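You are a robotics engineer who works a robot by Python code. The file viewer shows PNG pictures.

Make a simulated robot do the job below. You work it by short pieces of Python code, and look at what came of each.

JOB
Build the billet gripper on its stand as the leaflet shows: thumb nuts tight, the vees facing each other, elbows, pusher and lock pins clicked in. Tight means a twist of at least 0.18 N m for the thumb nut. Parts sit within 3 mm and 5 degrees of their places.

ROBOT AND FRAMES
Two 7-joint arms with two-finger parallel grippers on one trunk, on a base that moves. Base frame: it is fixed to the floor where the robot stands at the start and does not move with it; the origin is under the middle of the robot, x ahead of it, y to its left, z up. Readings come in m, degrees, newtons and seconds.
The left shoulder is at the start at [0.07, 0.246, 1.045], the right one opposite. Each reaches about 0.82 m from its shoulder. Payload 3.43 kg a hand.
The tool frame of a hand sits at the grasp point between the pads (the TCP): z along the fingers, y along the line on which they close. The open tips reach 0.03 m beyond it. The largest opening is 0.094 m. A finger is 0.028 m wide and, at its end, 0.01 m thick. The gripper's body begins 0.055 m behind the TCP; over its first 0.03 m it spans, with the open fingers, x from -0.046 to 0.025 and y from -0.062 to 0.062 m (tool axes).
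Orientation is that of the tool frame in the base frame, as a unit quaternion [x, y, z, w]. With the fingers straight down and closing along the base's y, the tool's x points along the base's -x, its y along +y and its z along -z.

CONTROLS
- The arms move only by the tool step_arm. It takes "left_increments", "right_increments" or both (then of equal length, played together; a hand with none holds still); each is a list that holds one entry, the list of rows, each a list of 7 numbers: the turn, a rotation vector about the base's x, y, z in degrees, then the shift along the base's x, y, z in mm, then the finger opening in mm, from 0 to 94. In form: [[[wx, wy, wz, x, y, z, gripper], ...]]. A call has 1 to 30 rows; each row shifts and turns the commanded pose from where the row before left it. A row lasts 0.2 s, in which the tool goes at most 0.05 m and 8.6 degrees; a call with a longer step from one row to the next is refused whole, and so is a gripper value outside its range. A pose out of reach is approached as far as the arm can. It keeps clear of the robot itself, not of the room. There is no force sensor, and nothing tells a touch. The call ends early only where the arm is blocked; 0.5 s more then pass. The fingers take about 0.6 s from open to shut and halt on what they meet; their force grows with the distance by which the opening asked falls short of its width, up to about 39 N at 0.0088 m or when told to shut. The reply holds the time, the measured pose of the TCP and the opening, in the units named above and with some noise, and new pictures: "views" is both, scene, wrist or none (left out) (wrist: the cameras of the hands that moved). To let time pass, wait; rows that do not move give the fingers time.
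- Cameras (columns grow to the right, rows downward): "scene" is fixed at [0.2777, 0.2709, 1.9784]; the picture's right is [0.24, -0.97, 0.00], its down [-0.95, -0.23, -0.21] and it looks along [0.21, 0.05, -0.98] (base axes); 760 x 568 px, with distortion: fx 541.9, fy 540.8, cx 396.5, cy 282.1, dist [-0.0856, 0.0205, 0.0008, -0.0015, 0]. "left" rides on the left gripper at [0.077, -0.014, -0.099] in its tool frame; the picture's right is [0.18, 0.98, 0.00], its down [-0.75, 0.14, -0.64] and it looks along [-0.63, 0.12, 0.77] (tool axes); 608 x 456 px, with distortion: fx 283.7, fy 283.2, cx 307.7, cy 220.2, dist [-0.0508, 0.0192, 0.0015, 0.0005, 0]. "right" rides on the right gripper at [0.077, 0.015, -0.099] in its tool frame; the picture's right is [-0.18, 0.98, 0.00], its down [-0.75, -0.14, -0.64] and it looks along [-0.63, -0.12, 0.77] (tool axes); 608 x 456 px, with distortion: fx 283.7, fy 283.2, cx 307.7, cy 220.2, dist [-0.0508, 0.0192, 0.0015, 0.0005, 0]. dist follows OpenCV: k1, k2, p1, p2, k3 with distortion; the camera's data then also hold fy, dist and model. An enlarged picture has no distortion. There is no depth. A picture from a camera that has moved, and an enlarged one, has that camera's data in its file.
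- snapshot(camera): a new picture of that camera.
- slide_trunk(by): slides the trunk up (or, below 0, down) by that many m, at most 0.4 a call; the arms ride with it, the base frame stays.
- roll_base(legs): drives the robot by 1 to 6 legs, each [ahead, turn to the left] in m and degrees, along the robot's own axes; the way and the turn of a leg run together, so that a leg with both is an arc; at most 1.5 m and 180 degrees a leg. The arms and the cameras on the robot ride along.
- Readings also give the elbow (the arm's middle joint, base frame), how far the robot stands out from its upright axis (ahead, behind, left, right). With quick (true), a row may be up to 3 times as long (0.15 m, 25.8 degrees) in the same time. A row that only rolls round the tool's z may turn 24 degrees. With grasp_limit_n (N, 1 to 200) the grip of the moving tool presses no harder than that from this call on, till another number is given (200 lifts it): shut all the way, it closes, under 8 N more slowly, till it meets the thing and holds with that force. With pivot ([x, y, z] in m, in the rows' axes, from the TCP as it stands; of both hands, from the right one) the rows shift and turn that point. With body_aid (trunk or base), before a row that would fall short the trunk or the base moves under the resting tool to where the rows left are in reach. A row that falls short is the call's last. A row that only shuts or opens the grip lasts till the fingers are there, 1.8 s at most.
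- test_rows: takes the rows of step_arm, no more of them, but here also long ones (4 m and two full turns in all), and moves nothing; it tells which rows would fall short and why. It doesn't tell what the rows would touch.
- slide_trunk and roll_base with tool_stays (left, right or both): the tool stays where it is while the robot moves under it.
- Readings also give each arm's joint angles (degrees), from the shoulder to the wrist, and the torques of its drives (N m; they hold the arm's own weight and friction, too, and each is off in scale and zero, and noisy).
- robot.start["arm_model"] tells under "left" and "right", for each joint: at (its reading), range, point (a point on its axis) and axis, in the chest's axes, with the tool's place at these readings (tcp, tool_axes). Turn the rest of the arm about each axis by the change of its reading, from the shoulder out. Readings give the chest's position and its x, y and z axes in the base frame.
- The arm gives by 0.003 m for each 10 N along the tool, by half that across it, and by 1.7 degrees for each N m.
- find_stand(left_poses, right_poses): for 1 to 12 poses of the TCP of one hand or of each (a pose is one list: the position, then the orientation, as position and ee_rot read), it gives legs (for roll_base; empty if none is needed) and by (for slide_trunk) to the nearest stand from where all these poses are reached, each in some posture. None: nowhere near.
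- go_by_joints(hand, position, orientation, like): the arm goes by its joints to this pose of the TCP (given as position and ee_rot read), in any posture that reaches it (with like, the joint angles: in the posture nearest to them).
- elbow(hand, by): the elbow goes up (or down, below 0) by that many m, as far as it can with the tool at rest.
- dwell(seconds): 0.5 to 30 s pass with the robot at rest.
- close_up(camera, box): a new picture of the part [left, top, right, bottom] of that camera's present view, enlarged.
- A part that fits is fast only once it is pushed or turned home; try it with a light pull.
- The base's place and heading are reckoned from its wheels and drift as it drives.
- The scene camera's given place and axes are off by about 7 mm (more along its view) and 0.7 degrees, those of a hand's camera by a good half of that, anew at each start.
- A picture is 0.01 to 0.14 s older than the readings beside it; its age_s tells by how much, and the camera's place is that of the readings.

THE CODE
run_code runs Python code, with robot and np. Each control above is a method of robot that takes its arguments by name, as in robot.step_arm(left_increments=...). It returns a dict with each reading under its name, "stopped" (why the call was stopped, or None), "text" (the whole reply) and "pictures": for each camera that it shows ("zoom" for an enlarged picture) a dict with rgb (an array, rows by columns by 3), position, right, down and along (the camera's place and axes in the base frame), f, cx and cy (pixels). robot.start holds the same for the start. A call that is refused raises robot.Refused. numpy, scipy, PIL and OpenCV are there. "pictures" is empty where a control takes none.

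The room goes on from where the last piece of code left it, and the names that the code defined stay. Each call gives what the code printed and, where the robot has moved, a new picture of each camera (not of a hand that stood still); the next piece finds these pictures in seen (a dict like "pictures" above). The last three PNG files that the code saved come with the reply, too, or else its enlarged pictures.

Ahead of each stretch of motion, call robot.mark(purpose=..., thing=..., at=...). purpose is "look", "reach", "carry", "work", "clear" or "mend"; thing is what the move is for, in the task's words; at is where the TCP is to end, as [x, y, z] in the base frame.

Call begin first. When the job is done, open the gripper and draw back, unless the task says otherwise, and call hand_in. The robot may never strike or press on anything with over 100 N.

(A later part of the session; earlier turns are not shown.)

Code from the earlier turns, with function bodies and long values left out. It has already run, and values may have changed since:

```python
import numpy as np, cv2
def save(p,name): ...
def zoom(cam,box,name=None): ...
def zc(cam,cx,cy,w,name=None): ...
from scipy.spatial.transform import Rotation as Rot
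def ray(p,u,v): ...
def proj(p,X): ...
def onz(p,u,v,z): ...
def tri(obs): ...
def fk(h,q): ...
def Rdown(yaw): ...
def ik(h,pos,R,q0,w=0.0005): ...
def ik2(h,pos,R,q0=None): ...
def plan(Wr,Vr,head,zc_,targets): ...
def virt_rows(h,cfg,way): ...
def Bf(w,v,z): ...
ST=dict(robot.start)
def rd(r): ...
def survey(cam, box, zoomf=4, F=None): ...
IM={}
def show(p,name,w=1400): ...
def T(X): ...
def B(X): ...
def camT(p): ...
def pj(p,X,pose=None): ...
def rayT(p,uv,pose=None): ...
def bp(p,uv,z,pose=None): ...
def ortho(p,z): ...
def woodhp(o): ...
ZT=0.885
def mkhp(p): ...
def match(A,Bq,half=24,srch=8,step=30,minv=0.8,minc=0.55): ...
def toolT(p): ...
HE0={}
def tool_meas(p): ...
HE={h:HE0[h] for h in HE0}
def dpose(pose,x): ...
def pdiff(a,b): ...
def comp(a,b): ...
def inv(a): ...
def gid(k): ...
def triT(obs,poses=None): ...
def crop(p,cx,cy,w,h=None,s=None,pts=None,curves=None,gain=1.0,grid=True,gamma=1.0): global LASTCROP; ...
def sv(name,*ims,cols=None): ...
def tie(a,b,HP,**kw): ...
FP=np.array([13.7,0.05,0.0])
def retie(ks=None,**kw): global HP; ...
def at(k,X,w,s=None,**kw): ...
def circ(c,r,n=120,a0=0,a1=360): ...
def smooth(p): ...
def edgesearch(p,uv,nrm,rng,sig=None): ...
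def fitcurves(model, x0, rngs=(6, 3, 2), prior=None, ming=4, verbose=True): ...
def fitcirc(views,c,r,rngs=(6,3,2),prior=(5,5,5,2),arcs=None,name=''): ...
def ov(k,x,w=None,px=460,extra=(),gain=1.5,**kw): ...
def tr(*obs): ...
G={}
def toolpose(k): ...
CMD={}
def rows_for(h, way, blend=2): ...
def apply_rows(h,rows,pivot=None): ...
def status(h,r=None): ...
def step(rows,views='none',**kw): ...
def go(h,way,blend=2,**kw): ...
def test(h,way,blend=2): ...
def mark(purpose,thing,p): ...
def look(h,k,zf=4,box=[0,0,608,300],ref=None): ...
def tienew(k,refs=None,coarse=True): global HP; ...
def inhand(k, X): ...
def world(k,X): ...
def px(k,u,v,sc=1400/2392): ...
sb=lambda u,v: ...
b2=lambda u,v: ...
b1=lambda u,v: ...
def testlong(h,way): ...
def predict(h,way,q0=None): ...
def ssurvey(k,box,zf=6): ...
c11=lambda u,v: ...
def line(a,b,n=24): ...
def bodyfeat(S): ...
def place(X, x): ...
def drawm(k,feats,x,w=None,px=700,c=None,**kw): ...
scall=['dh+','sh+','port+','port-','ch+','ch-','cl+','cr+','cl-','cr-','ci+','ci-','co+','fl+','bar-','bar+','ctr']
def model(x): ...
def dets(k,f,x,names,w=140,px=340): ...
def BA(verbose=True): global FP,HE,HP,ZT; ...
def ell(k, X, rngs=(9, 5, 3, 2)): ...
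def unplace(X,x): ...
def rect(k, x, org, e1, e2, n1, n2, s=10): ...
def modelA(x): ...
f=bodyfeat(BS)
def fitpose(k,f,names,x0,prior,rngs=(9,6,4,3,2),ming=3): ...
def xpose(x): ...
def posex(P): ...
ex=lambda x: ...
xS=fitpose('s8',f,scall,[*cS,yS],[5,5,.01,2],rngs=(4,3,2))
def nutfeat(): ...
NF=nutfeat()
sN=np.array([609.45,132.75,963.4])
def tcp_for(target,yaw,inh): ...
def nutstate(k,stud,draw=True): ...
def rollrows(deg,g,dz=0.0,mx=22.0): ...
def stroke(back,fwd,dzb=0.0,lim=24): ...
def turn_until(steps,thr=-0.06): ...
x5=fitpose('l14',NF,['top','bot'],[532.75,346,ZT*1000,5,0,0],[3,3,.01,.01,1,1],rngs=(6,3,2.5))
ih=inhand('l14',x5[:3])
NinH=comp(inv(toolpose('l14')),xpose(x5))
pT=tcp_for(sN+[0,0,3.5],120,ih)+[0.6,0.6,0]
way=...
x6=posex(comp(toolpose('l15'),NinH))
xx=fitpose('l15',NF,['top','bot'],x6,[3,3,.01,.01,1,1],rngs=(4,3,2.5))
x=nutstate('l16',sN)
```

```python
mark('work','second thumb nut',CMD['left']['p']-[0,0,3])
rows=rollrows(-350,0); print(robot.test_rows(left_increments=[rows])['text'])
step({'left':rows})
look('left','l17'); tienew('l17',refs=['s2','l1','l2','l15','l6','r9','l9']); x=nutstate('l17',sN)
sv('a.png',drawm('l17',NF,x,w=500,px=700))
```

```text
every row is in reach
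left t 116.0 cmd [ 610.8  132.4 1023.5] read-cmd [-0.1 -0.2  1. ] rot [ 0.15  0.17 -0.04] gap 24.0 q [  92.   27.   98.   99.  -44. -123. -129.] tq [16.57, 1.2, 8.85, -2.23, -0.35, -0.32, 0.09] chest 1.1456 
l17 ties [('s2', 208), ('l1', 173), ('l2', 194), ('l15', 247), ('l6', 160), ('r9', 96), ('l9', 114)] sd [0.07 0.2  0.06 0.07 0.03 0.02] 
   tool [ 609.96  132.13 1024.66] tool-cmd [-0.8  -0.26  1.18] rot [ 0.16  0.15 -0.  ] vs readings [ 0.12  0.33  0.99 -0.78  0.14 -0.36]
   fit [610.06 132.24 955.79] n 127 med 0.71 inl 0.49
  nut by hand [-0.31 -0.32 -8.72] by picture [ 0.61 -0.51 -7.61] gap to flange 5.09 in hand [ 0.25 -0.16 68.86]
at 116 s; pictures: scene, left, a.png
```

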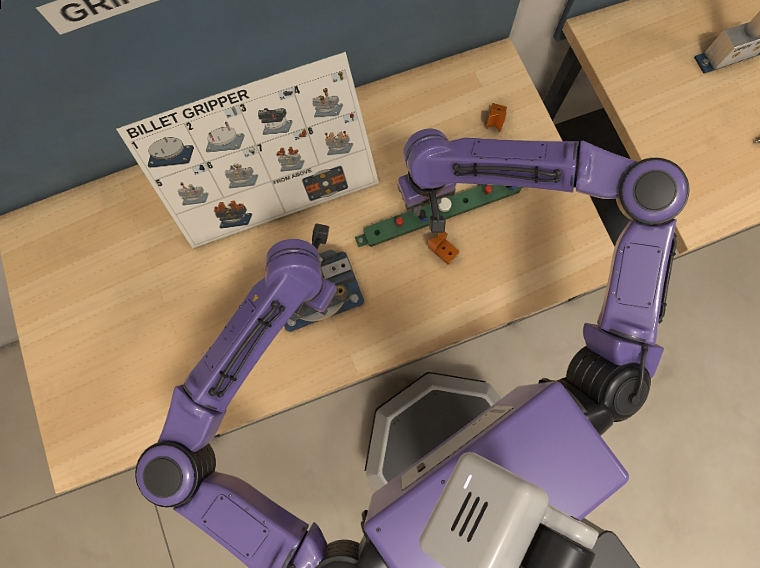

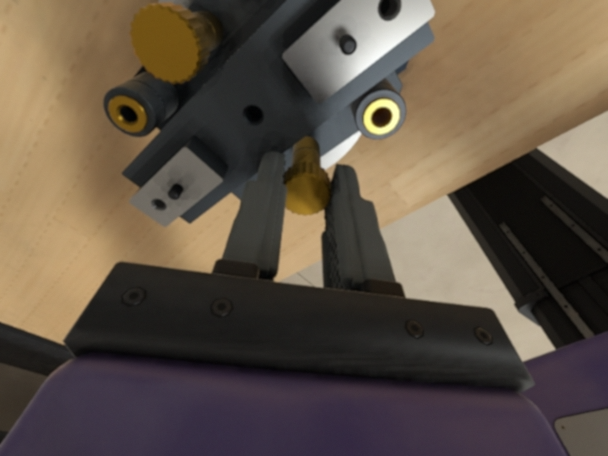

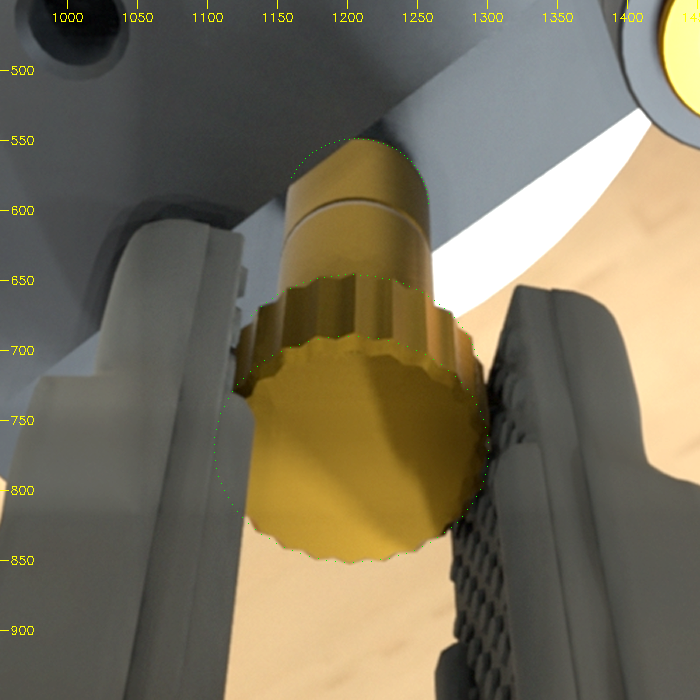

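```python
for dz in (-0.3,-0.9,-0.9):
    r=stroke(350,350,dz)
    if r['stopped'] or ST['left_joint torques'][6]<0.0: break
look('left','l18'); tienew('l18',refs=['s2','l1','l2','l15','l6','r9','l9']); x=nutstate('l18',sN)
sv('a.png',drawm('l18',NF,x,w=500,px=700))
```

```text
left t 116.5 cmd [ 610.8  132.4 1023.5] read-cmd [ 0.7 -0.3  0.8] rot [ 0.24  0.09 -0.17] gap 33.3 q [  92.   27.   98.   98.  -44. -123. -130.] tq [15.28, 0.48, 7.61, -1.03, 0.28, -0.03, 0.19] chest 1.1454 
left t 120.6 cmd [ 610.8  132.4 1023.2] read-cmd [-0.1  1.2  0.8] rot [ 0.07 -0.41  0.41] gap 33.3 q [152.  -6.  28.  99.   6. -63. 157.] tq [13.19, 5.16, 0.17, -7.18, 0.33, -0.1, 0.16] chest 1.1453 
left t 121.5 cmd [ 610.8  132.4 1023.2] read-cmd [-0.4  0.9  0.7] rot [ 0.24 -0.09 -0.07] gap 24.7 q [151.  -5.  29.  99.   5. -64. 158.] tq [12.3, 6.02, 0.61, -7.61, 0.19, 0.03, 0.2] chest 1.1455 
left t 125.6 cmd [ 610.8  132.4 1023.2] read-cmd [-0.3  0.2 -1.3] rot [ 0.08  0.08 -0.28] gap 24.9 q [  92.   27.   98.   99.  -44. -123. -130.] tq [17.04, 2.4, 8.82, -2.22, -0.31, -0.61, 0.07] chest 1.1429 
left t 126.1 cmd [ 610.8  132.4 1023.2] read-cmd [-0.2 -0.6  0.9] rot [0.08 0.08 0.07] gap 32.7 q [  92.   27.   98.   98.  -44. -123. -129.] tq [16.22, 1.08, 7.31, -1.22, 0.33, 0.03, 0.19] chest 1.1434 
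left t 130.2 cmd [ 610.8  132.4 1022.3] read-cmd [-0.6  0.6 -0.3] rot [0.09 0.24 0.16] gap 32.7 q [151.  -5.  28.  98.   6. -64. 158.] tq [12.35, 5.05, 0.25, -7.61, 0.32, -0.03, 0.15] chest 1.1456 
left t 131.6 cmd [ 610.8  132.4 1022.3] read-cmd [-1.5 -0.4  0.4] rot [-0.08  0.08  0.05] gap 24.8 q [151.  -5.  28.  99.   6. -64. 158.] tq [12.88, 5.48, -0.78, -8.17, -0.15, -0.11, 0.14] chest 1.1458 
left t 135.6 cmd [ 610.8  132.4 1022.3] read-cmd [-1.4  0.1  0.2] rot [ 0.08  0.08 -0.28] gap 24.5 q [  92.   28.   98.   99.  -44. -123. -130.] tq [16.74, 2.7, 8.46, -2.79, -0.54, -1.04, 0.12] chest 1.1447 
left t 136.4 cmd [ 610.8  132.4 1022.3] read-cmd [0.2 1.4 0.9] rot [0.16 0.01 0.19] gap 33.6 q [  92.   28.   98.   99.  -44. -123. -130.] tq [16.21, 0.58, 7.4, -1.37, 0.27, -0.04, 0.19] chest 1.1436 
left t 140.3 cmd [ 610.8  132.4 1021.4] read-cmd [-0.9 -0.2 -1.3] rot [0.33 0.15 0.16] gap 33.6 q [151.  -4.  29.  98.   4. -64. 159.] tq [13.5, 4.96, 0.69, -7.64, 0.31, -0.12, 0.18] chest 1.1459 
left t 141.2 cmd [ 610.8  132.4 1021.4] read-cmd [-0.8 -1.3 -0.7] rot [0.25 0.07 0.16] gap 24.5 q [151.  -4.  29.  99.   4. -64. 159.] tq [13.54, 6.18, -0.34, -7.52, -0.13, 0.13, 0.08] chest 1.1455 
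left t 145.3 cmd [ 610.8  132.4 1021.4] read-cmd [-0.2  0.3 -2.1] rot [ 0.16  0.01 -0.17] gap 24.2 q [  92.   27.   98.   99.  -44. -123. -130.] tq [16.93, 1.94, 7.81, -2.91, -0.68, -0.59, 0.08] chest 1.1416 
l18 ties [('s2', 204), ('l1', 165), ('l2', 187), ('l15', 238), ('l6', 154), ('r9', 93), ('l9', 117)] sd [0.07 0.21 0.07 0.07 0.03 0.03] 
   tool [ 610.17  131.85 1020.32] tool-cmd [-0.59 -0.54 -1.06] rot [ 0.11  0.15 -0.28] vs readings [-1.22  0.96 -0.69 -0.78 -0.66  0.14]
   fit [609.91 132.33 952.65] n 118 med 0.72 inl 0.48
  nut by hand [ -0.09  -0.66 -13.06] by picture [  0.46  -0.42 -10.75] gap to flange 1.95 in hand [-0.32 -0.15 67.67]
at 145 s; pictures: scene, left, a.png
```

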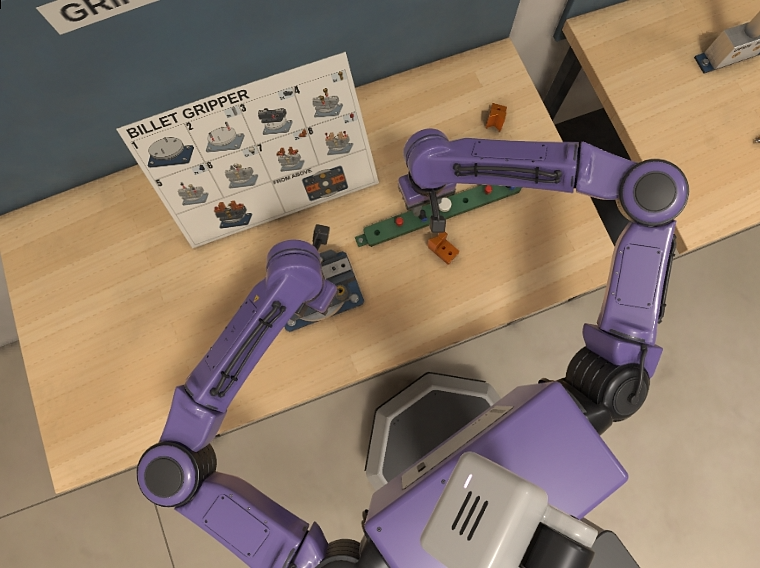

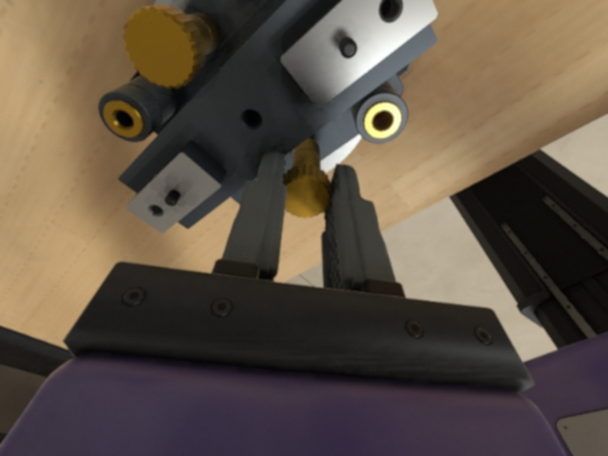

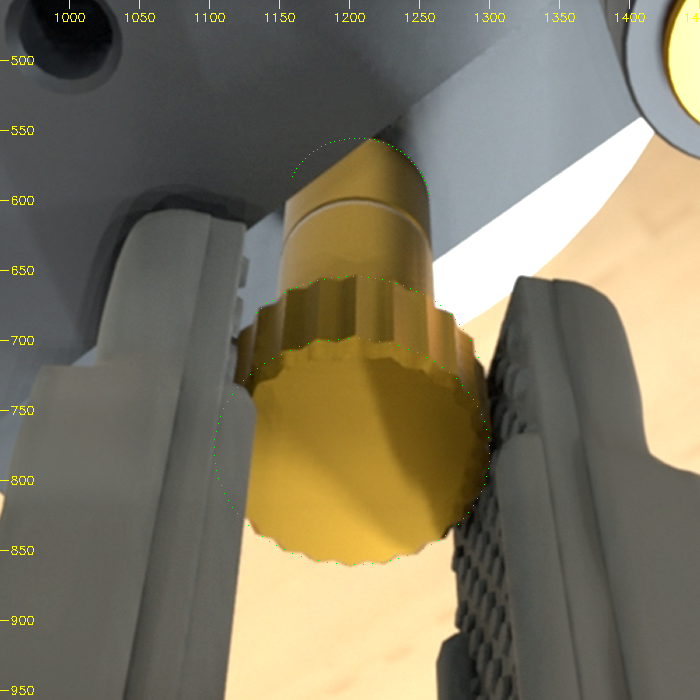

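```python
r=stroke(350,0,0)
tot=turn_until([132,66,44,44,44],thr=-0.19)
look('left','l19'); tienew('l19',refs=['s2','l1','l2','l15','l6','r9','l9','l12']); x=nutstate('l19',sN)
sv('a.png',drawm('l19',NF,x,w=500,px=700))
```

```text
left t 146.0 cmd [ 610.8  132.4 1021.4] read-cmd [ 0.5  0.4 -2.3] rot [0.08 0.08 0.19] gap 33.3 q [  93.   27.   98.   98.  -44. -123. -130.] tq [16.18, 0.5, 7.5, -0.86, 0.25, 0.01, 0.19] chest 1.1399 
left t 150.0 cmd [ 610.8  132.4 1021.4] read-cmd [-1.5  1.4 -2.5] rot [0.17 0.16 0.05] gap 33.3 q [150.  -4.  29.  99.   4. -64. 159.] tq [13.43, 5.72, 0.65, -7.1, 0.3, 0.04, 0.17] chest 1.1448 
left t 150.5 cmd [ 610.8  132.4 1021.4] read-cmd [-0.6 -0.8 -2.3] rot [0.09 0.24 0.16] gap 25.1 q [150.  -4.  29.  99.   4. -64. 159.] tq [13.85, 5.57, 0.33, -7.84, 0.04, 0.2, 0.2] chest 1.1454 
left t 153.1 cmd [ 610.8  132.4 1021.4] read-cmd [ 0.1  0.1 -2.1] rot [-0.11  0.05  0.43] gap 24.6 q [130.  19.  55.  99. -29. -82.  59.] tq [15.35, 2.75, 6.5, -4.74, 0.69, -0.06, -0.03] chest 1.1436 
left t 154.3 cmd [ 610.8  132.4 1021.4] read-cmd [-0.8 -1.2 -0.7] rot [-0.03 -0.16  0.52] gap 24.6 q [118.  25.  69.  99. -38. -94.   4.] tq [15.01, 2.66, 6.84, -4.65, -0.4, -0.45, -0.14] chest 1.1443 
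left t 155.6 cmd [ 610.8  132.4 1021.4] read-cmd [-1.4 -0.6  0.2] rot [-0.05  0.22  0.13] gap 24.2 q [ 110.   27.   78.   99.  -40. -102.  -35.] tq [14.75, 1.26, 7.44, -4.07, -0.18, -0.09, -0.01] chest 1.1445 
left t 156.6 cmd [ 610.8  132.4 1021.4] read-cmd [-0.9 -0.   1.2] rot [0.   0.   0.63] gap 24.4 q [ 103.   28.   86.   99.  -43. -110.  -73.] tq [14.28, -0.29, 7.05, -1.63, 0.57, 0.0, -0.16] chest 1.1453 
left t 157.6 cmd [ 610.8  132.4 1021.4] read-cmd [ 0.3 -1.   0.4] rot [0.  0.  0.4] gap 24.5 q [  96.   28.   94.   99.  -44. -119. -112.] tq [15.07, 0.67, 7.75, -1.74, 0.21, -0.29, -0.03] chest 1.1411 
turned 330
l19 ties [('s2', 307), ('l1', 160), ('l2', 178), ('l15', 120), ('l6', 115), ('r9', 73), ('l9', 241), ('l12', 64)] sd [0.08 0.19 0.06 0.05 0.05 0.03] 
   tool [ 610.13  132.1  1021.52] tool-cmd [-0.63 -0.29  0.14] rot [ 0.09 -0.03  0.45] vs readings [ 0.76  0.03  1.91 -0.51 -0.01 -0.06]
   fit [609.38 132.56 951.67] n 115 med 0.64 inl 0.5
  nut by hand [  0.09  -0.67 -11.86] by picture [ -0.07  -0.19 -11.73] gap to flange 0.97 in hand [-0.86  0.09 69.84]
at 158 s; pictures: scene, left, a.png
```

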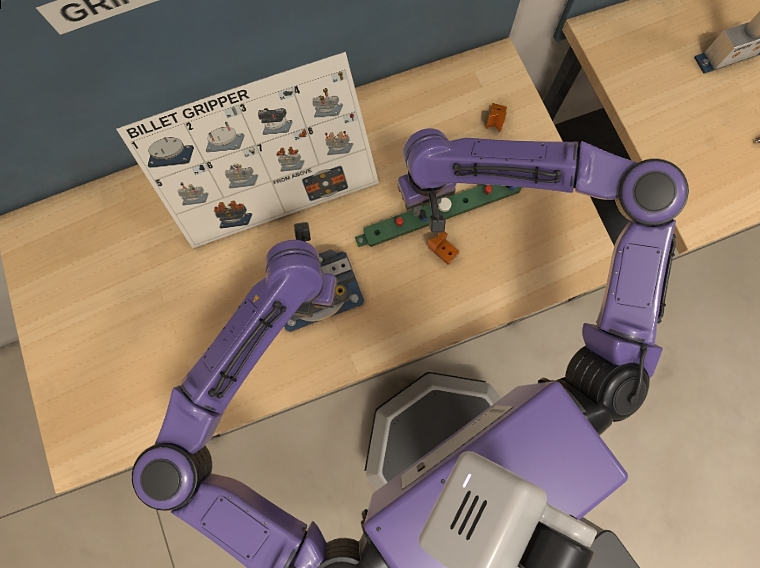

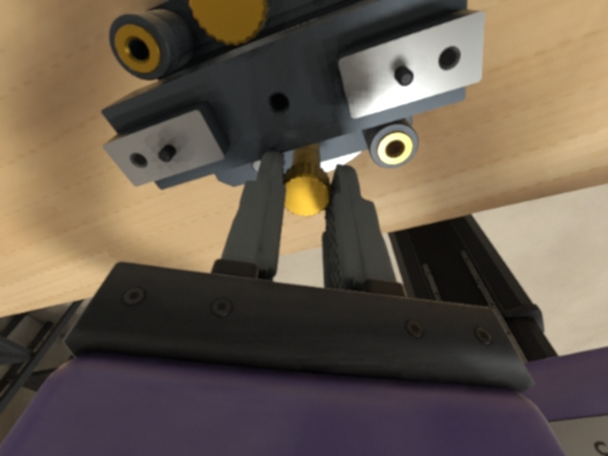

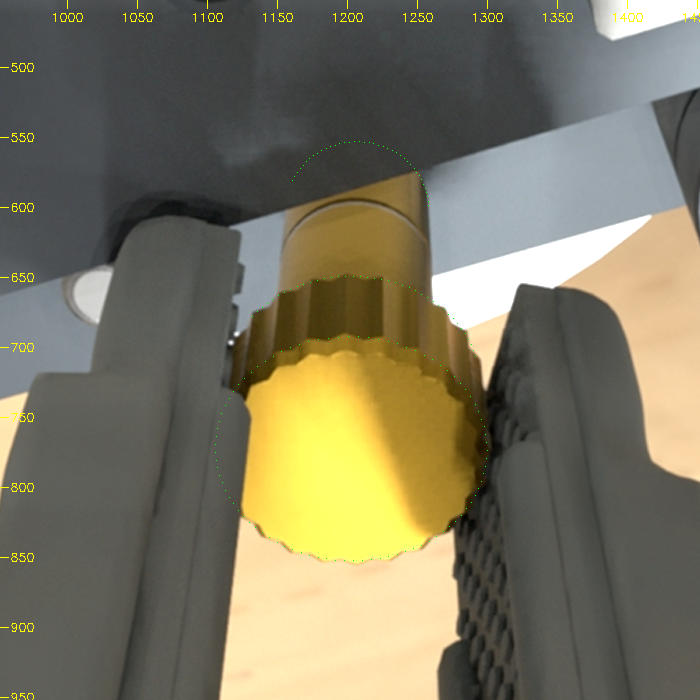

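```python
step({'left':[[0,0,0,0,0,0,0]]},grasp_limit_n=32)
for i in range(3):
    step({'left':[[0,0,-7,0,0,0,0]]})
    if ST['left_joint torques'][6]<-0.22: break
```

```text
left t 158.7 cmd [ 610.8  132.4 1021.4] read-cmd [ 0.3 -1.   0.4] rot [0.   0.   0.29] gap 24.4 q [  96.   28.   94.   99.  -44. -119. -112.] tq [14.55, 2.04, 6.65, -2.18, -0.08, -0.17, 0.1] chest 1.1411 
left t 159.4 cmd [ 610.8  132.4 1021.4] read-cmd [ 0.5 -1.1  0.3] rot [ 0.   -0.    0.64] gap 24.0 q [  95.   28.   96.   99.  -44. -120. -118.] tq [14.26, 1.34, 6.8, -2.05, -0.07, -0.62, -0.04] chest 1.1416 
left t 160.1 cmd [ 610.8  132.4 1021.4] read-cmd [-1.1 -0.6 -0.8] rot [-0.16 -0.02  0.98] gap 24.0 q [  91.   28.   99.   99.  -45. -123. -123.] tq [14.46, 1.56, 6.62, -1.57, -0.17, -0.99, -0.34] chest 1.145
at 160 s; pictures: scene, left
```

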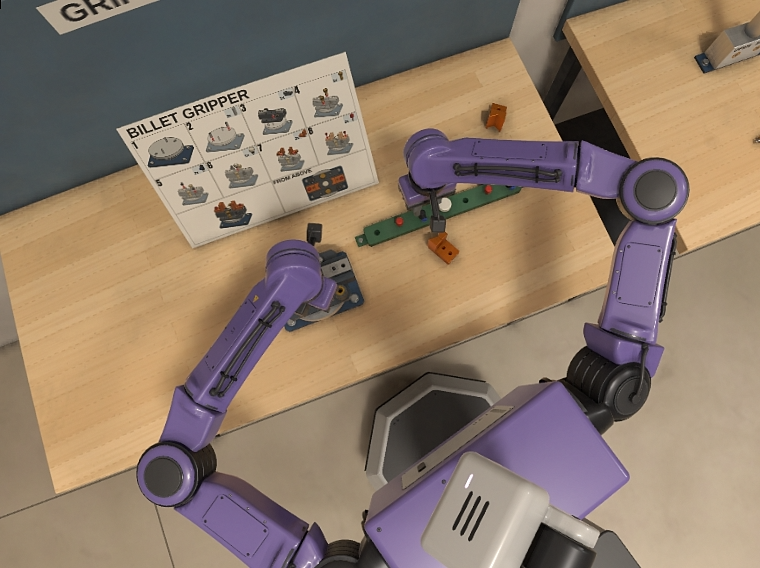

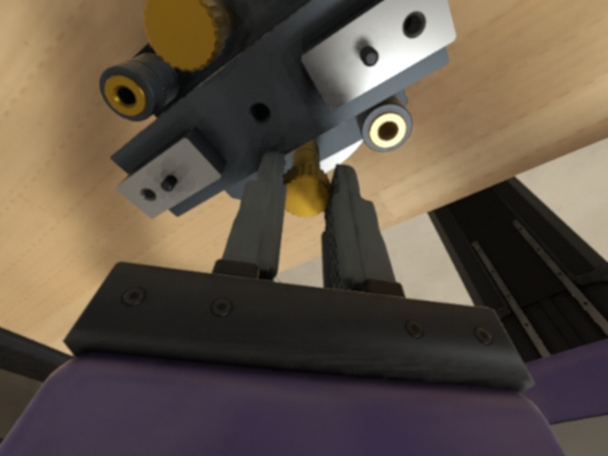

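```python
BA(verbose=False); print(ZT,FP,[pdiff(HE[h],HE0[h]).round(2) for h in HE])
G['plate']=fitcirc(['r1','r2','l1','l2','s2','r3','r5','r9'],G['plate'][:3],68,rngs=(4,2),name='plate')
xS=fitpose('s8',f,scall,[*G['plate'][:3],89.48],[5,5,.01,2],rngs=(4,3,2))
e1=tr(('r1',1136,824.5),('r3',591,729),('r7',2069,661),('s3_rack',134.5,319))
G['e1']=fitcirc(['r1','r3','r7','r5','r19','s3_rack'],e1,4.8,rngs=(3,2,1.5),name='e1top')
G['e1c']=fitcirc(['r1','r3','r7','r5','r19','s3_rack'],G['e1'][:3]-[0,0,2],7,rngs=(4,2,1.5),name='e1 shoulder')
G['rh1']=fitcirc(['r5','r6','r19','r9'],G['rh1'][:3]+[0.4,0,-1],6.45,rngs=(4,2),name='rh1'); G['rh5']=fitcirc(['r19','r2','r3','r7'],G['rh5'][:3]+[0.4,0,-1],6.45,rngs=(4,2),name='rh5')
RK=lambda i: G['rh1'][:3]+(G['rh5'][:3]-G['rh1'][:3])*i/4
print([RK(i).round(2) for i in range(7)])
ex1=[G['e1c'],[*G['e1'][:2],RK(2)[2],7],[*G['e1'][:2],RK(2)[2]+2,7]]
sv('a.png',*[ov(k,G['e1'],w,extra=ex1,gain=2.5,gamma=0.8) for k,w in [('r19',300),('r3',330),('r7',450)]])
G['pu']=fitcirc(['r1','r2','r3','r7','r19','s3_rack'],RK(3)+[0,0,29],13.5,rngs=(10,6,3,2),name='pusher')
G['p1']=fitcirc(['r1','r2','r3','r4','r5','r19'],RK(1)+[0,0,24],7,rngs=(10,6,3,2),name='pin1')
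G['p2']=fitcirc(['r2','r7','r19','s3_rack'],RK(5)+[0,0,24],7,rngs=(10,6,3,2),name='pin2')
sv('b.png',*[ov(k,G['pu'],w,extra=[[*RK(3),8]],gain=1.6,gamma=0.8) for k,w in [('r19',350),('r3',420),('r7',480)]],*[ov(k,G['p1'],w,extra=[[*RK(1),4]],gain=2,gamma=0.8) for k,w in [('r19',300),('r4',330),('r5',250)]],cols=3)
```

```text
0.8793986003695913 [13.8135  0.7586 -0.0239] [array([ 4.03,  0.79,  1.55, -3.97,  1.1 ,  6.15]), array([ 5.79,  1.79, -8.08,  1.28,  0.92,  2.12])]
plate   fit [650.56 132.36 939.32  67.97] n 308 med 0.13 inl 0.95
   fit [650.62 132.23 939.32  89.47] n 518 med 0.15 inl 0.85
tri [ 718.2  -128.64  918.54] [0.4  0.34 0.13 0.13]
e1top   fit [ 717.59 -128.48  920.16    5.19] n 332 med 0.22 inl 0.9
e1 shoulder   fit [ 717.55 -128.32  918.22    6.95] n 348 med 0.56 inl 0.58
rh1   fit [718.47 -28.39 896.63   6.38] n 166 med 0.22 inl 0.78
rh5   fit [ 716.41 -228.44  896.45    6.51] n 193 med 0.25 inl 0.83
[array([718.47, -28.39, 896.63]), array([717.95, -78.41, 896.59]), array([ 717.44, -128.42,  896.54]), array([ 716.92, -178.43,  896.5 ]), array([ 716.41, -228.44,  896.45]), array([ 715.9 , -278.45,  896.41]), array([ 715.38, -328.46,  896.36])]
pusher   fit [ 716.89 -178.41  922.75   14.03] n 342 med 0.3 inl 0.76
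pin1   fit [718.09 -78.43 919.6    7.47] n 359 med 0.56 inl 0.58
pin2   fit [ 715.8  -278.46  919.4     7.45] n 241 med 0.48 inl 0.64
at 160 s; pictures: a.png, b.png
```

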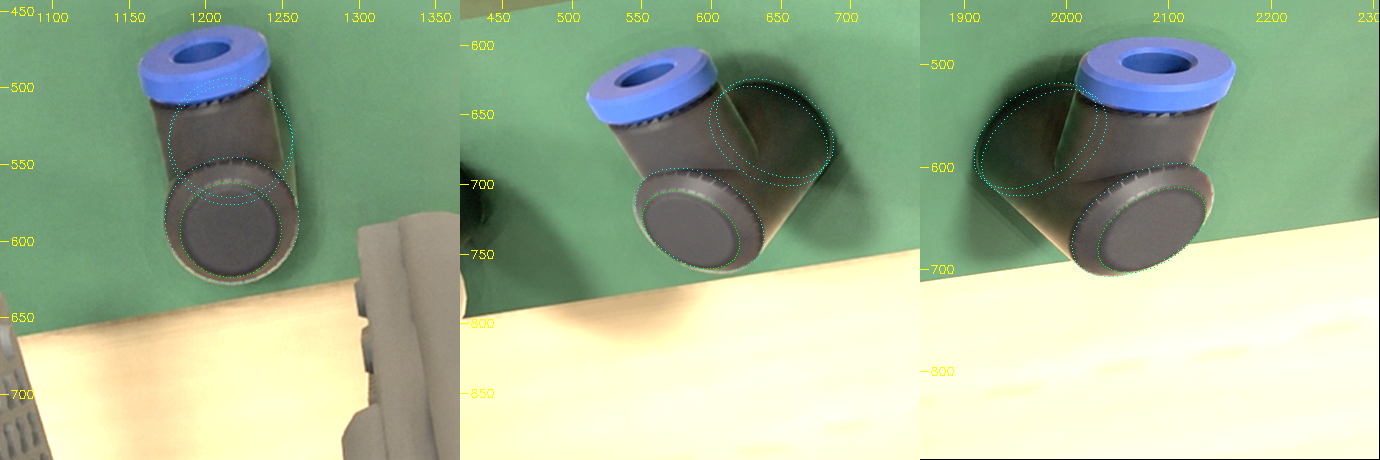

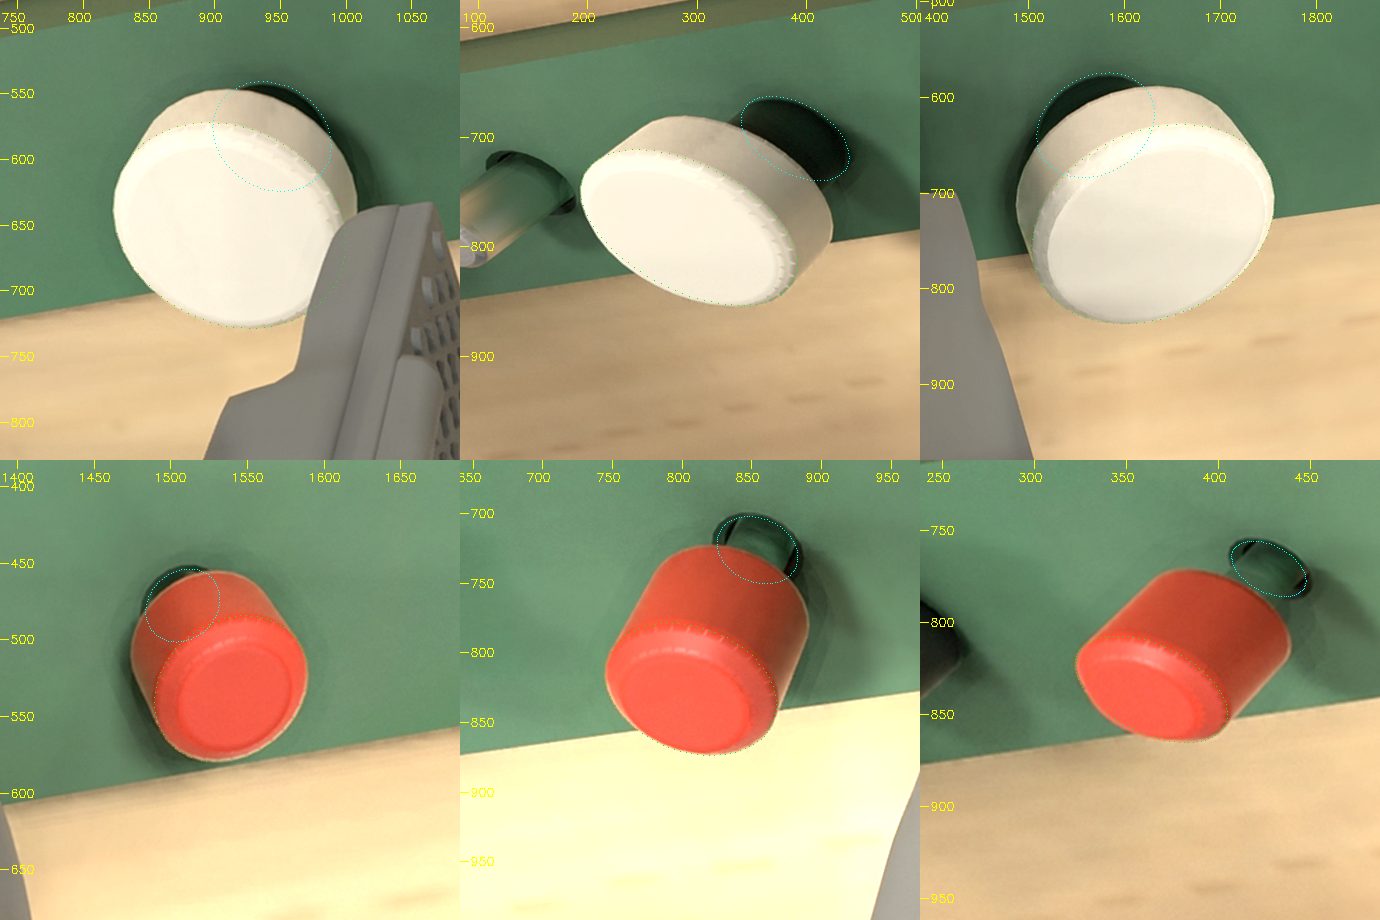

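```python
cS=xS[:3].copy()
def tilted(yaw,tilt):  # fingers tipped toward the way the camera looks
    R=Rdown(yaw); return R@Rot.from_rotvec([0,-np.radians(tilt),0]).as_matrix()
Rp=tilted(-100,32); print(Rp[:,2])
pP=np.array([655,385,1095.])
pose=comp((Rp,pP*1e-3),HE['left']); print(pose[1])
fake={'f':283.7,'cx':307.7,'cy':220.2}
print(pj(fake,np.array([[650,132,990],[690,180,985],[611,85,985],[650,202,1040],[650,62,1040]])*1e-3,pose).round())
wl=[dict(d=[0,0,42],v=110),dict(p=[625,260,1095],yaw=-165,v=150,g=20),dict(p=pP,R=Rp,v=120,g=20)]
test('left',wl); predict('left',wl)
```

```text
[-0.092  -0.5219 -0.848 ]
[0.6622 0.5034 1.1358]
[[313. 207.]
 [346. 192.]
 [289. 212.]
 [309. 225.]
 [310. 252.]]
22 every row is in reach
[ 610.7606  132.3939 1063.3781] [ 106.   27.   89.   96.  -37. -116. -129.] 0.0 [0.4002 0.3915 1.2181]
[ 625.  260. 1095.] [ 123.   39.   70.   92.  -29. -110.  -94.] 0.0 [0.337  0.4318 1.2691]
[ 655.  385. 1095.] [ 120.   40.   52.   58.    9. -118.  -62.] 0.0 [0.3398 0.4398 1.2503]
at 160 s; pictures: scene
```

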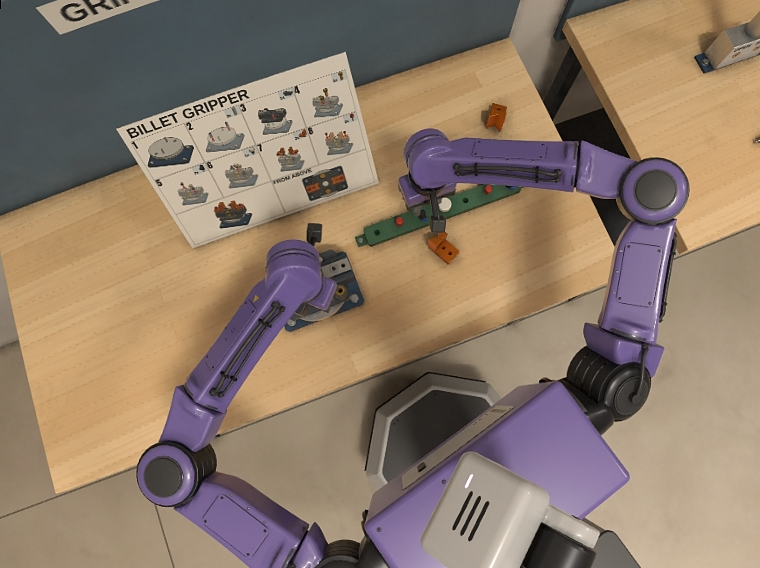

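```python
pP=np.array([655,350,1080.]); Rp=tilted(-100,32)
wl=[dict(d=[0,0,42],v=110),dict(p=[625,240,1085],yaw=-170,v=150,g=60,w=41),dict(p=pP,R=Rp,v=120,g=94,w=41)]
test('left',wl)
mark('clear','second thumb nut',pP)
step({'left':[[0,0,0,0,0,0,36]]},grasp_limit_n=200)
rl=rows_for('left',wl)
rr=rows_for('right',[dict(t=2.4),dict(p=[718.3,-127.3,934.5],v=60,g=24)])
step({'left':rl,'right':rr})
look('right','r20'); tienew('r20',refs=['s2','r1','r2','r3','r7','r19','r4','r5'])
look('left','l20'); tienew('l20',refs=['s2','r1','r2','l1','l2','r9','l9','l6','l12','r16'])
print(inhand('r20',G['e1'][:3]))
sv('a.png',ov('r20',G['e1'],400,extra=ex1,gain=2.5,gamma=0.8,px=600),drawm('l20',f,xS,px=800))
```

```text
20 every row is in reach
left t 160.8 cmd [ 610.8  132.4 1021.4] read-cmd [ 0.1  0.7 -2. ] rot [-0.09  0.07  0.06] gap 36.3 q [  91.   28.   99.   99.  -45. -123. -124.] tq [15.47, 0.53, 7.7, -0.76, 0.26, -0.08, 0.11] chest 1.1448 
left t 165.2 cmd [ 655.  350. 1080.] read-cmd [-0.2  2.4 -0.9] rot [-0.07  0.05  0.03] gap 93.1 q [ 109.   45.   75.   66.   -6. -117.  -52.] tq [16.76, -0.83, 6.47, -2.74, 0.82, 0.15, 0.18] chest 1.1441 
right t 165.2 cmd [ 718.3 -127.3  934.5] read-cmd [1.3 0.8 0.9] rot [ 0.03  0.11 -0.3 ] gap 24.9 q [119.  44.  50. 100. -48. -82.  84.] tq [15.9, -1.77, 8.75, -3.52, -0.11, 0.01, 0.17] chest 1.1441 
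r20 ties [('s2', 68), ('r1', 84), ('r2', 101), ('r3', 61), ('r7', 43), ('r19', 127), ('r4', 41), ('r5', 50)] sd [0.09 0.27 0.09 0.04 0.04 0.04] 
   tool [ 718.98 -126.5   935.5 ] tool-cmd [0.68 0.8  1.  ] rot [-0.05  0.12 -0.23] vs readings [-1.    0.32  0.1  -0.28 -0.5   0.01]
l20 ties [('s2', 567), ('r1', 180), ('r2', 293), ('l1', 165), ('l2', 200), ('r9', 166), ('l9', 176), ('l6', 186), ('l12', 157), ('r16', 140)] sd [0.04 0.06 0.03 0.02 0.02 0.02] 
   tool [ 654.78  352.58 1079.45] tool-cmd [-0.22  2.58 -0.55] rot [-0.04  0.04 -0.08] vs readings [ 0.01  0.64 -1.34 -0.37  0.5  -0.04]
[ 1.3275 -1.9803 15.3398]
at 165 s; pictures: scene, right, left, a.png
```

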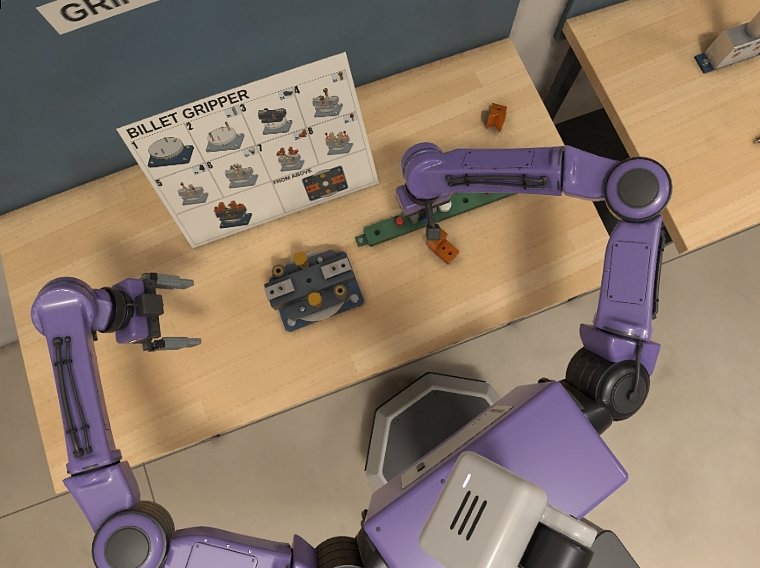

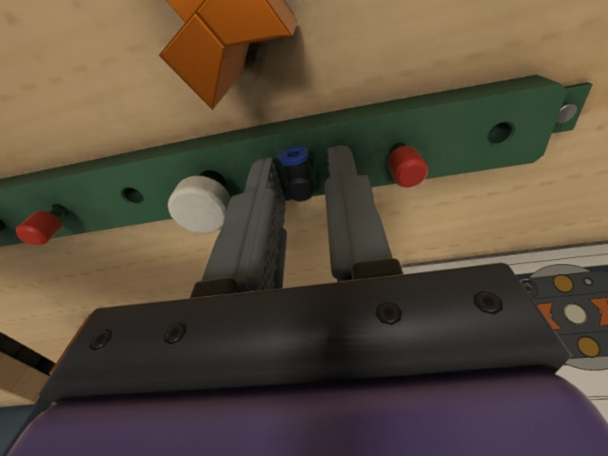

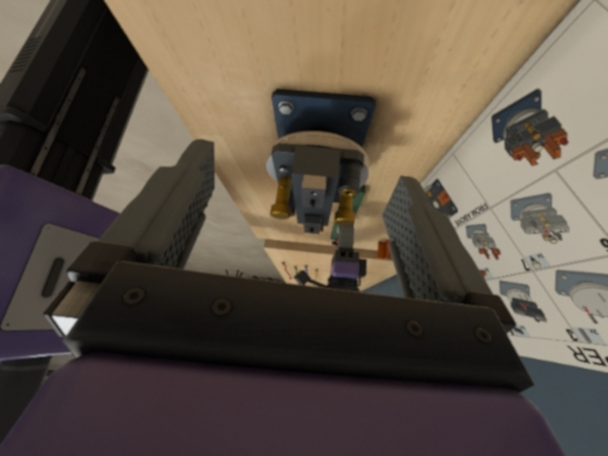

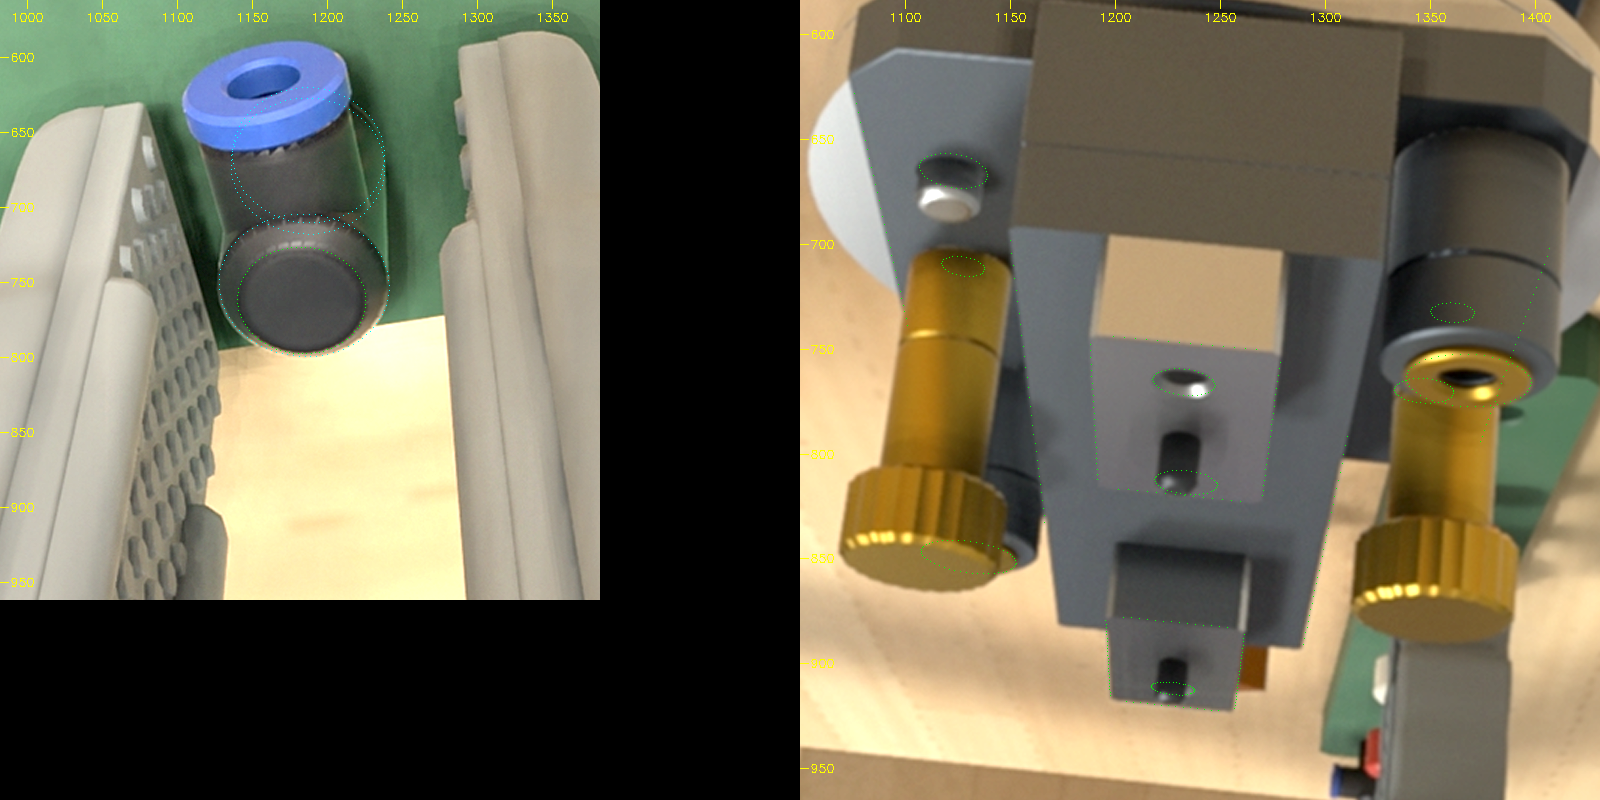

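```python
mark('reach','first elbow',[717.6,-128.4,935])
go('right',[dict(d=[-0.8,-2.3,-0.5],t=0.2,g=20)],blend=0)
step({'right':[[0,0,0,0,0,0,0]]})
RR=['s2','r1','r2','r3','r7','r19','r4','r5','r20']
look('right','r21'); tienew('r21',refs=RR)
EF={'top':circ([0,0,23.65],5.19,60),'sh':circ([0,0,21.7],6.95,60)}
xe=fitpose('r21',EF,['top'],[*G['e1'][:2],896.54,0],[2,2,.01,.01],rngs=(6,3,2)); print(inhand('r21',xe[:3]),inhand('r21',[*G['e1'][:2],896.54]))
sv('a.png',drawm('r21',EF,xe,w=400,gain=2.5,px=600))
```

```text
right t 165.9 cmd [ 717.5 -129.6  934. ] read-cmd [1.1 0.3 0.7] rot [ 0.03  0.11 -0.3 ] gap 20.0 q [119.  45.  50. 101. -49. -82.  83.] tq [16.39, -1.99, 8.79, -3.59, -0.07, -0.02, 0.15] chest 1.1441 
right t 166.9 cmd [ 717.5 -129.6  934. ] read-cmd [1.3 0.5 0.6] rot [ 0.03  0.11 -0.3 ] gap 12.2 q [119.  45.  50. 100. -49. -82.  83.] tq [16.25, -1.85, 8.68, -3.59, -0.1, -0.06, 0.15] chest 1.1441 
r21 ties [('s2', 70), ('r1', 88), ('r2', 103), ('r3', 60), ('r7', 48), ('r19', 124), ('r4', 40), ('r5', 53), ('r20', 124)] sd [0.09 0.27 0.09 0.04 0.04 0.04] 
   tool [ 718.2  -129.03  934.16] tool-cmd [0.7  0.57 0.16] rot [-0.04  0.15 -0.22] vs readings [ 0.43  1.23  0.6  -0.23  0.34 -0.63]
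   fit [ 717.68 -129.15  896.54    0.  ] n 50 med 0.23 inl 0.78
[ 0.4199 -0.1013 37.622 ] [ 0.5181  0.5695 37.6218]
at 167 s; pictures: scene, right, a.png
```

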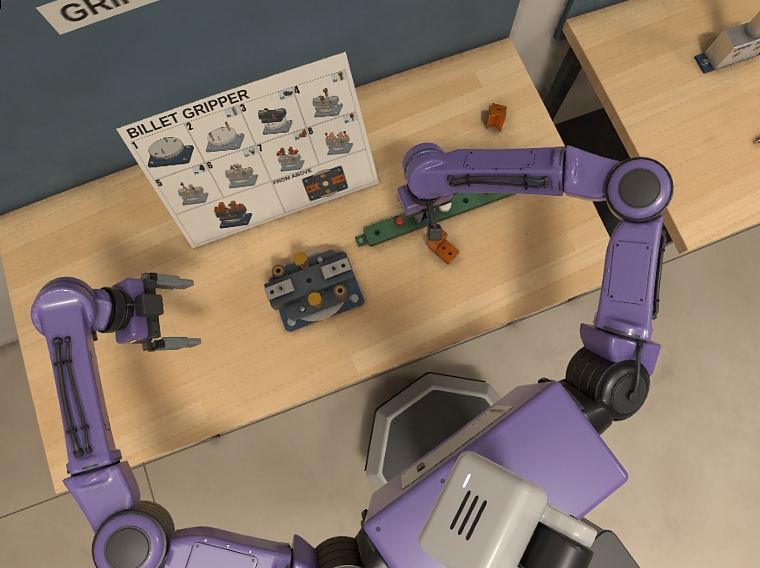

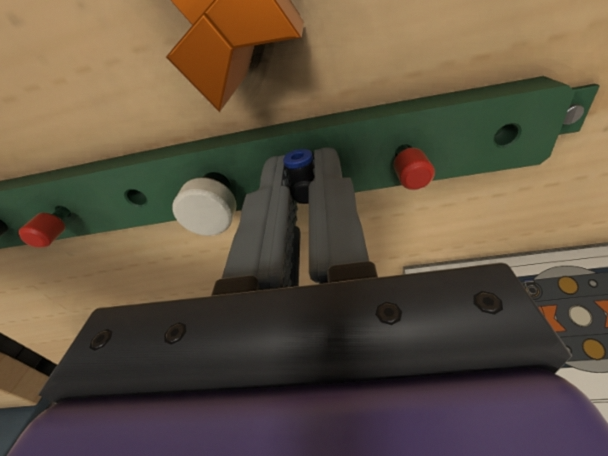

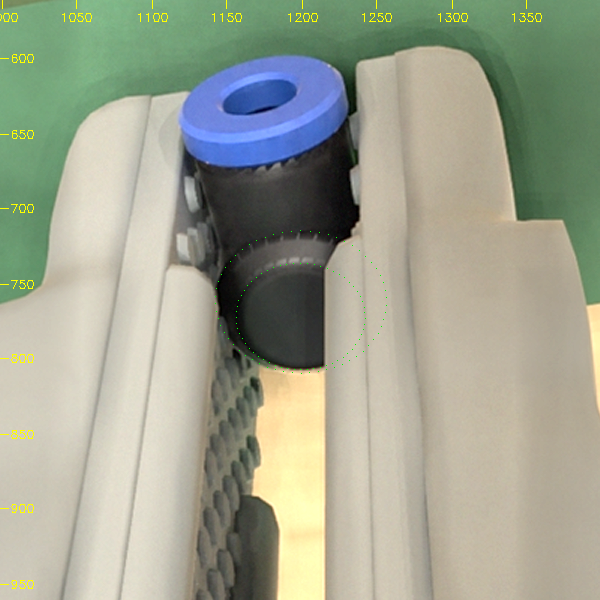

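```python
pF=place([47.84,-39.12,45.6],xS); pN=place([-47.84,39.12,45.6],xS); print(pF,pN)
G['pF']=fitcirc(['l9','l12','l15','l16','l19','l20','s8'],pF,5.1,rngs=(3,2),name='portF chamfer')
G['pN']=fitcirc(['l6','l7','l10','l12','l15','l16','l19','s8'],pN,5.1,rngs=(3,2),name='portN chamfer')
G['pNi']=fitcirc(['l6','l7','l10','l15','l16','l19','s8'],G['pN'][:3]-[0,0,1],4.1,rngs=(2,1.5),name='portN bore')
ihE=np.array([0.45,0,37.6])
pT=tcp_for(G['pF'][:3]+[0,0,18],-0.6,ihE); print(pT)
way=[dict(d=[0,0,24],v=60),dict(p=[712,-70,1050],v=170),dict(p=[pT[0],pT[1]-8,1072],v=220,yaw=-0.5),dict(p=[pT[0],pT[1],1060],v=70),dict(p=pT,v=45)]
test('right',way)
mark('carry','first elbow',pT-[0,0,18])
go('right',way)
RS=['s2','r1','r2','l1','l2','r5','r9','l6','l9','l15','l20']
look('right','r22'); tienew('r22',refs=RS)
sh=world('r22',ihE); print(sh-G['pF'][:3])
def side(k,box=[250,150,400,262]):
    IM[k]=survey('left',box,6); IM[k].update(pose=IM['l20']['pose'],notie=True); return IM[k]
side('v1')
exs=lambda sh:[[*(sh+[0,0,23.65]),5.19],[*sh,7],[*(sh-[0,0,12]),4]]
sv('a.png',ov('r22',G['pF'],400,extra=exs(sh),gain=2,gamma=0.8,px=700),ov('v1',G['pF'],400,extra=exs(sh),gain=2,gamma=0.8,px=700))
```

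```text
[690.1878 179.7048 984.9184] [611.0621  84.7559 984.9184]
portF chamfer   fit [690.05 179.81 985.41   5.14] n 394 med 0.15 inl 0.87
portN chamfer   fit [611.19  84.52 985.46   5.07] n 484 med 0.24 inl 0.87
portN bore   fit [611.2   84.53 984.4    4.09] n 420 med 0.28 inl 0.79
[ 690.497   179.8033 1041.0072]
17 every row is in reach
right t 170.9 cmd [ 690.5  179.8 1041. ] read-cmd [-0.  -0.   0.5] rot [0.03 0.11 0.03] gap 12.2 q [ 114.  -10.   62.   48.  -20. -101.   96.] tq [18.5, 3.33, 5.56, -6.31, -0.05, -0.01, 0.12] chest 1.1461 
r22 ties [('s2', 292), ('r1', 228), ('r2', 370), ('l1', 265), ('l2', 325), ('r5', 218), ('r9', 205), ('l6', 186), ('l9', 92), ('l15', 128), ('l20', 139)] sd [0.05 0.12 0.04 0.03 0.03 0.03] 
   tool [ 690.59  180.09 1041.25] tool-cmd [0.1  0.28 0.24] rot [-0.    0.13  0.06] vs readings [-0.56 -0.43 -0.51  0.54 -0.11  0.44]
[ 0.011   0.2792 18.2442]
at 171 s; pictures: scene, right, a.png
```

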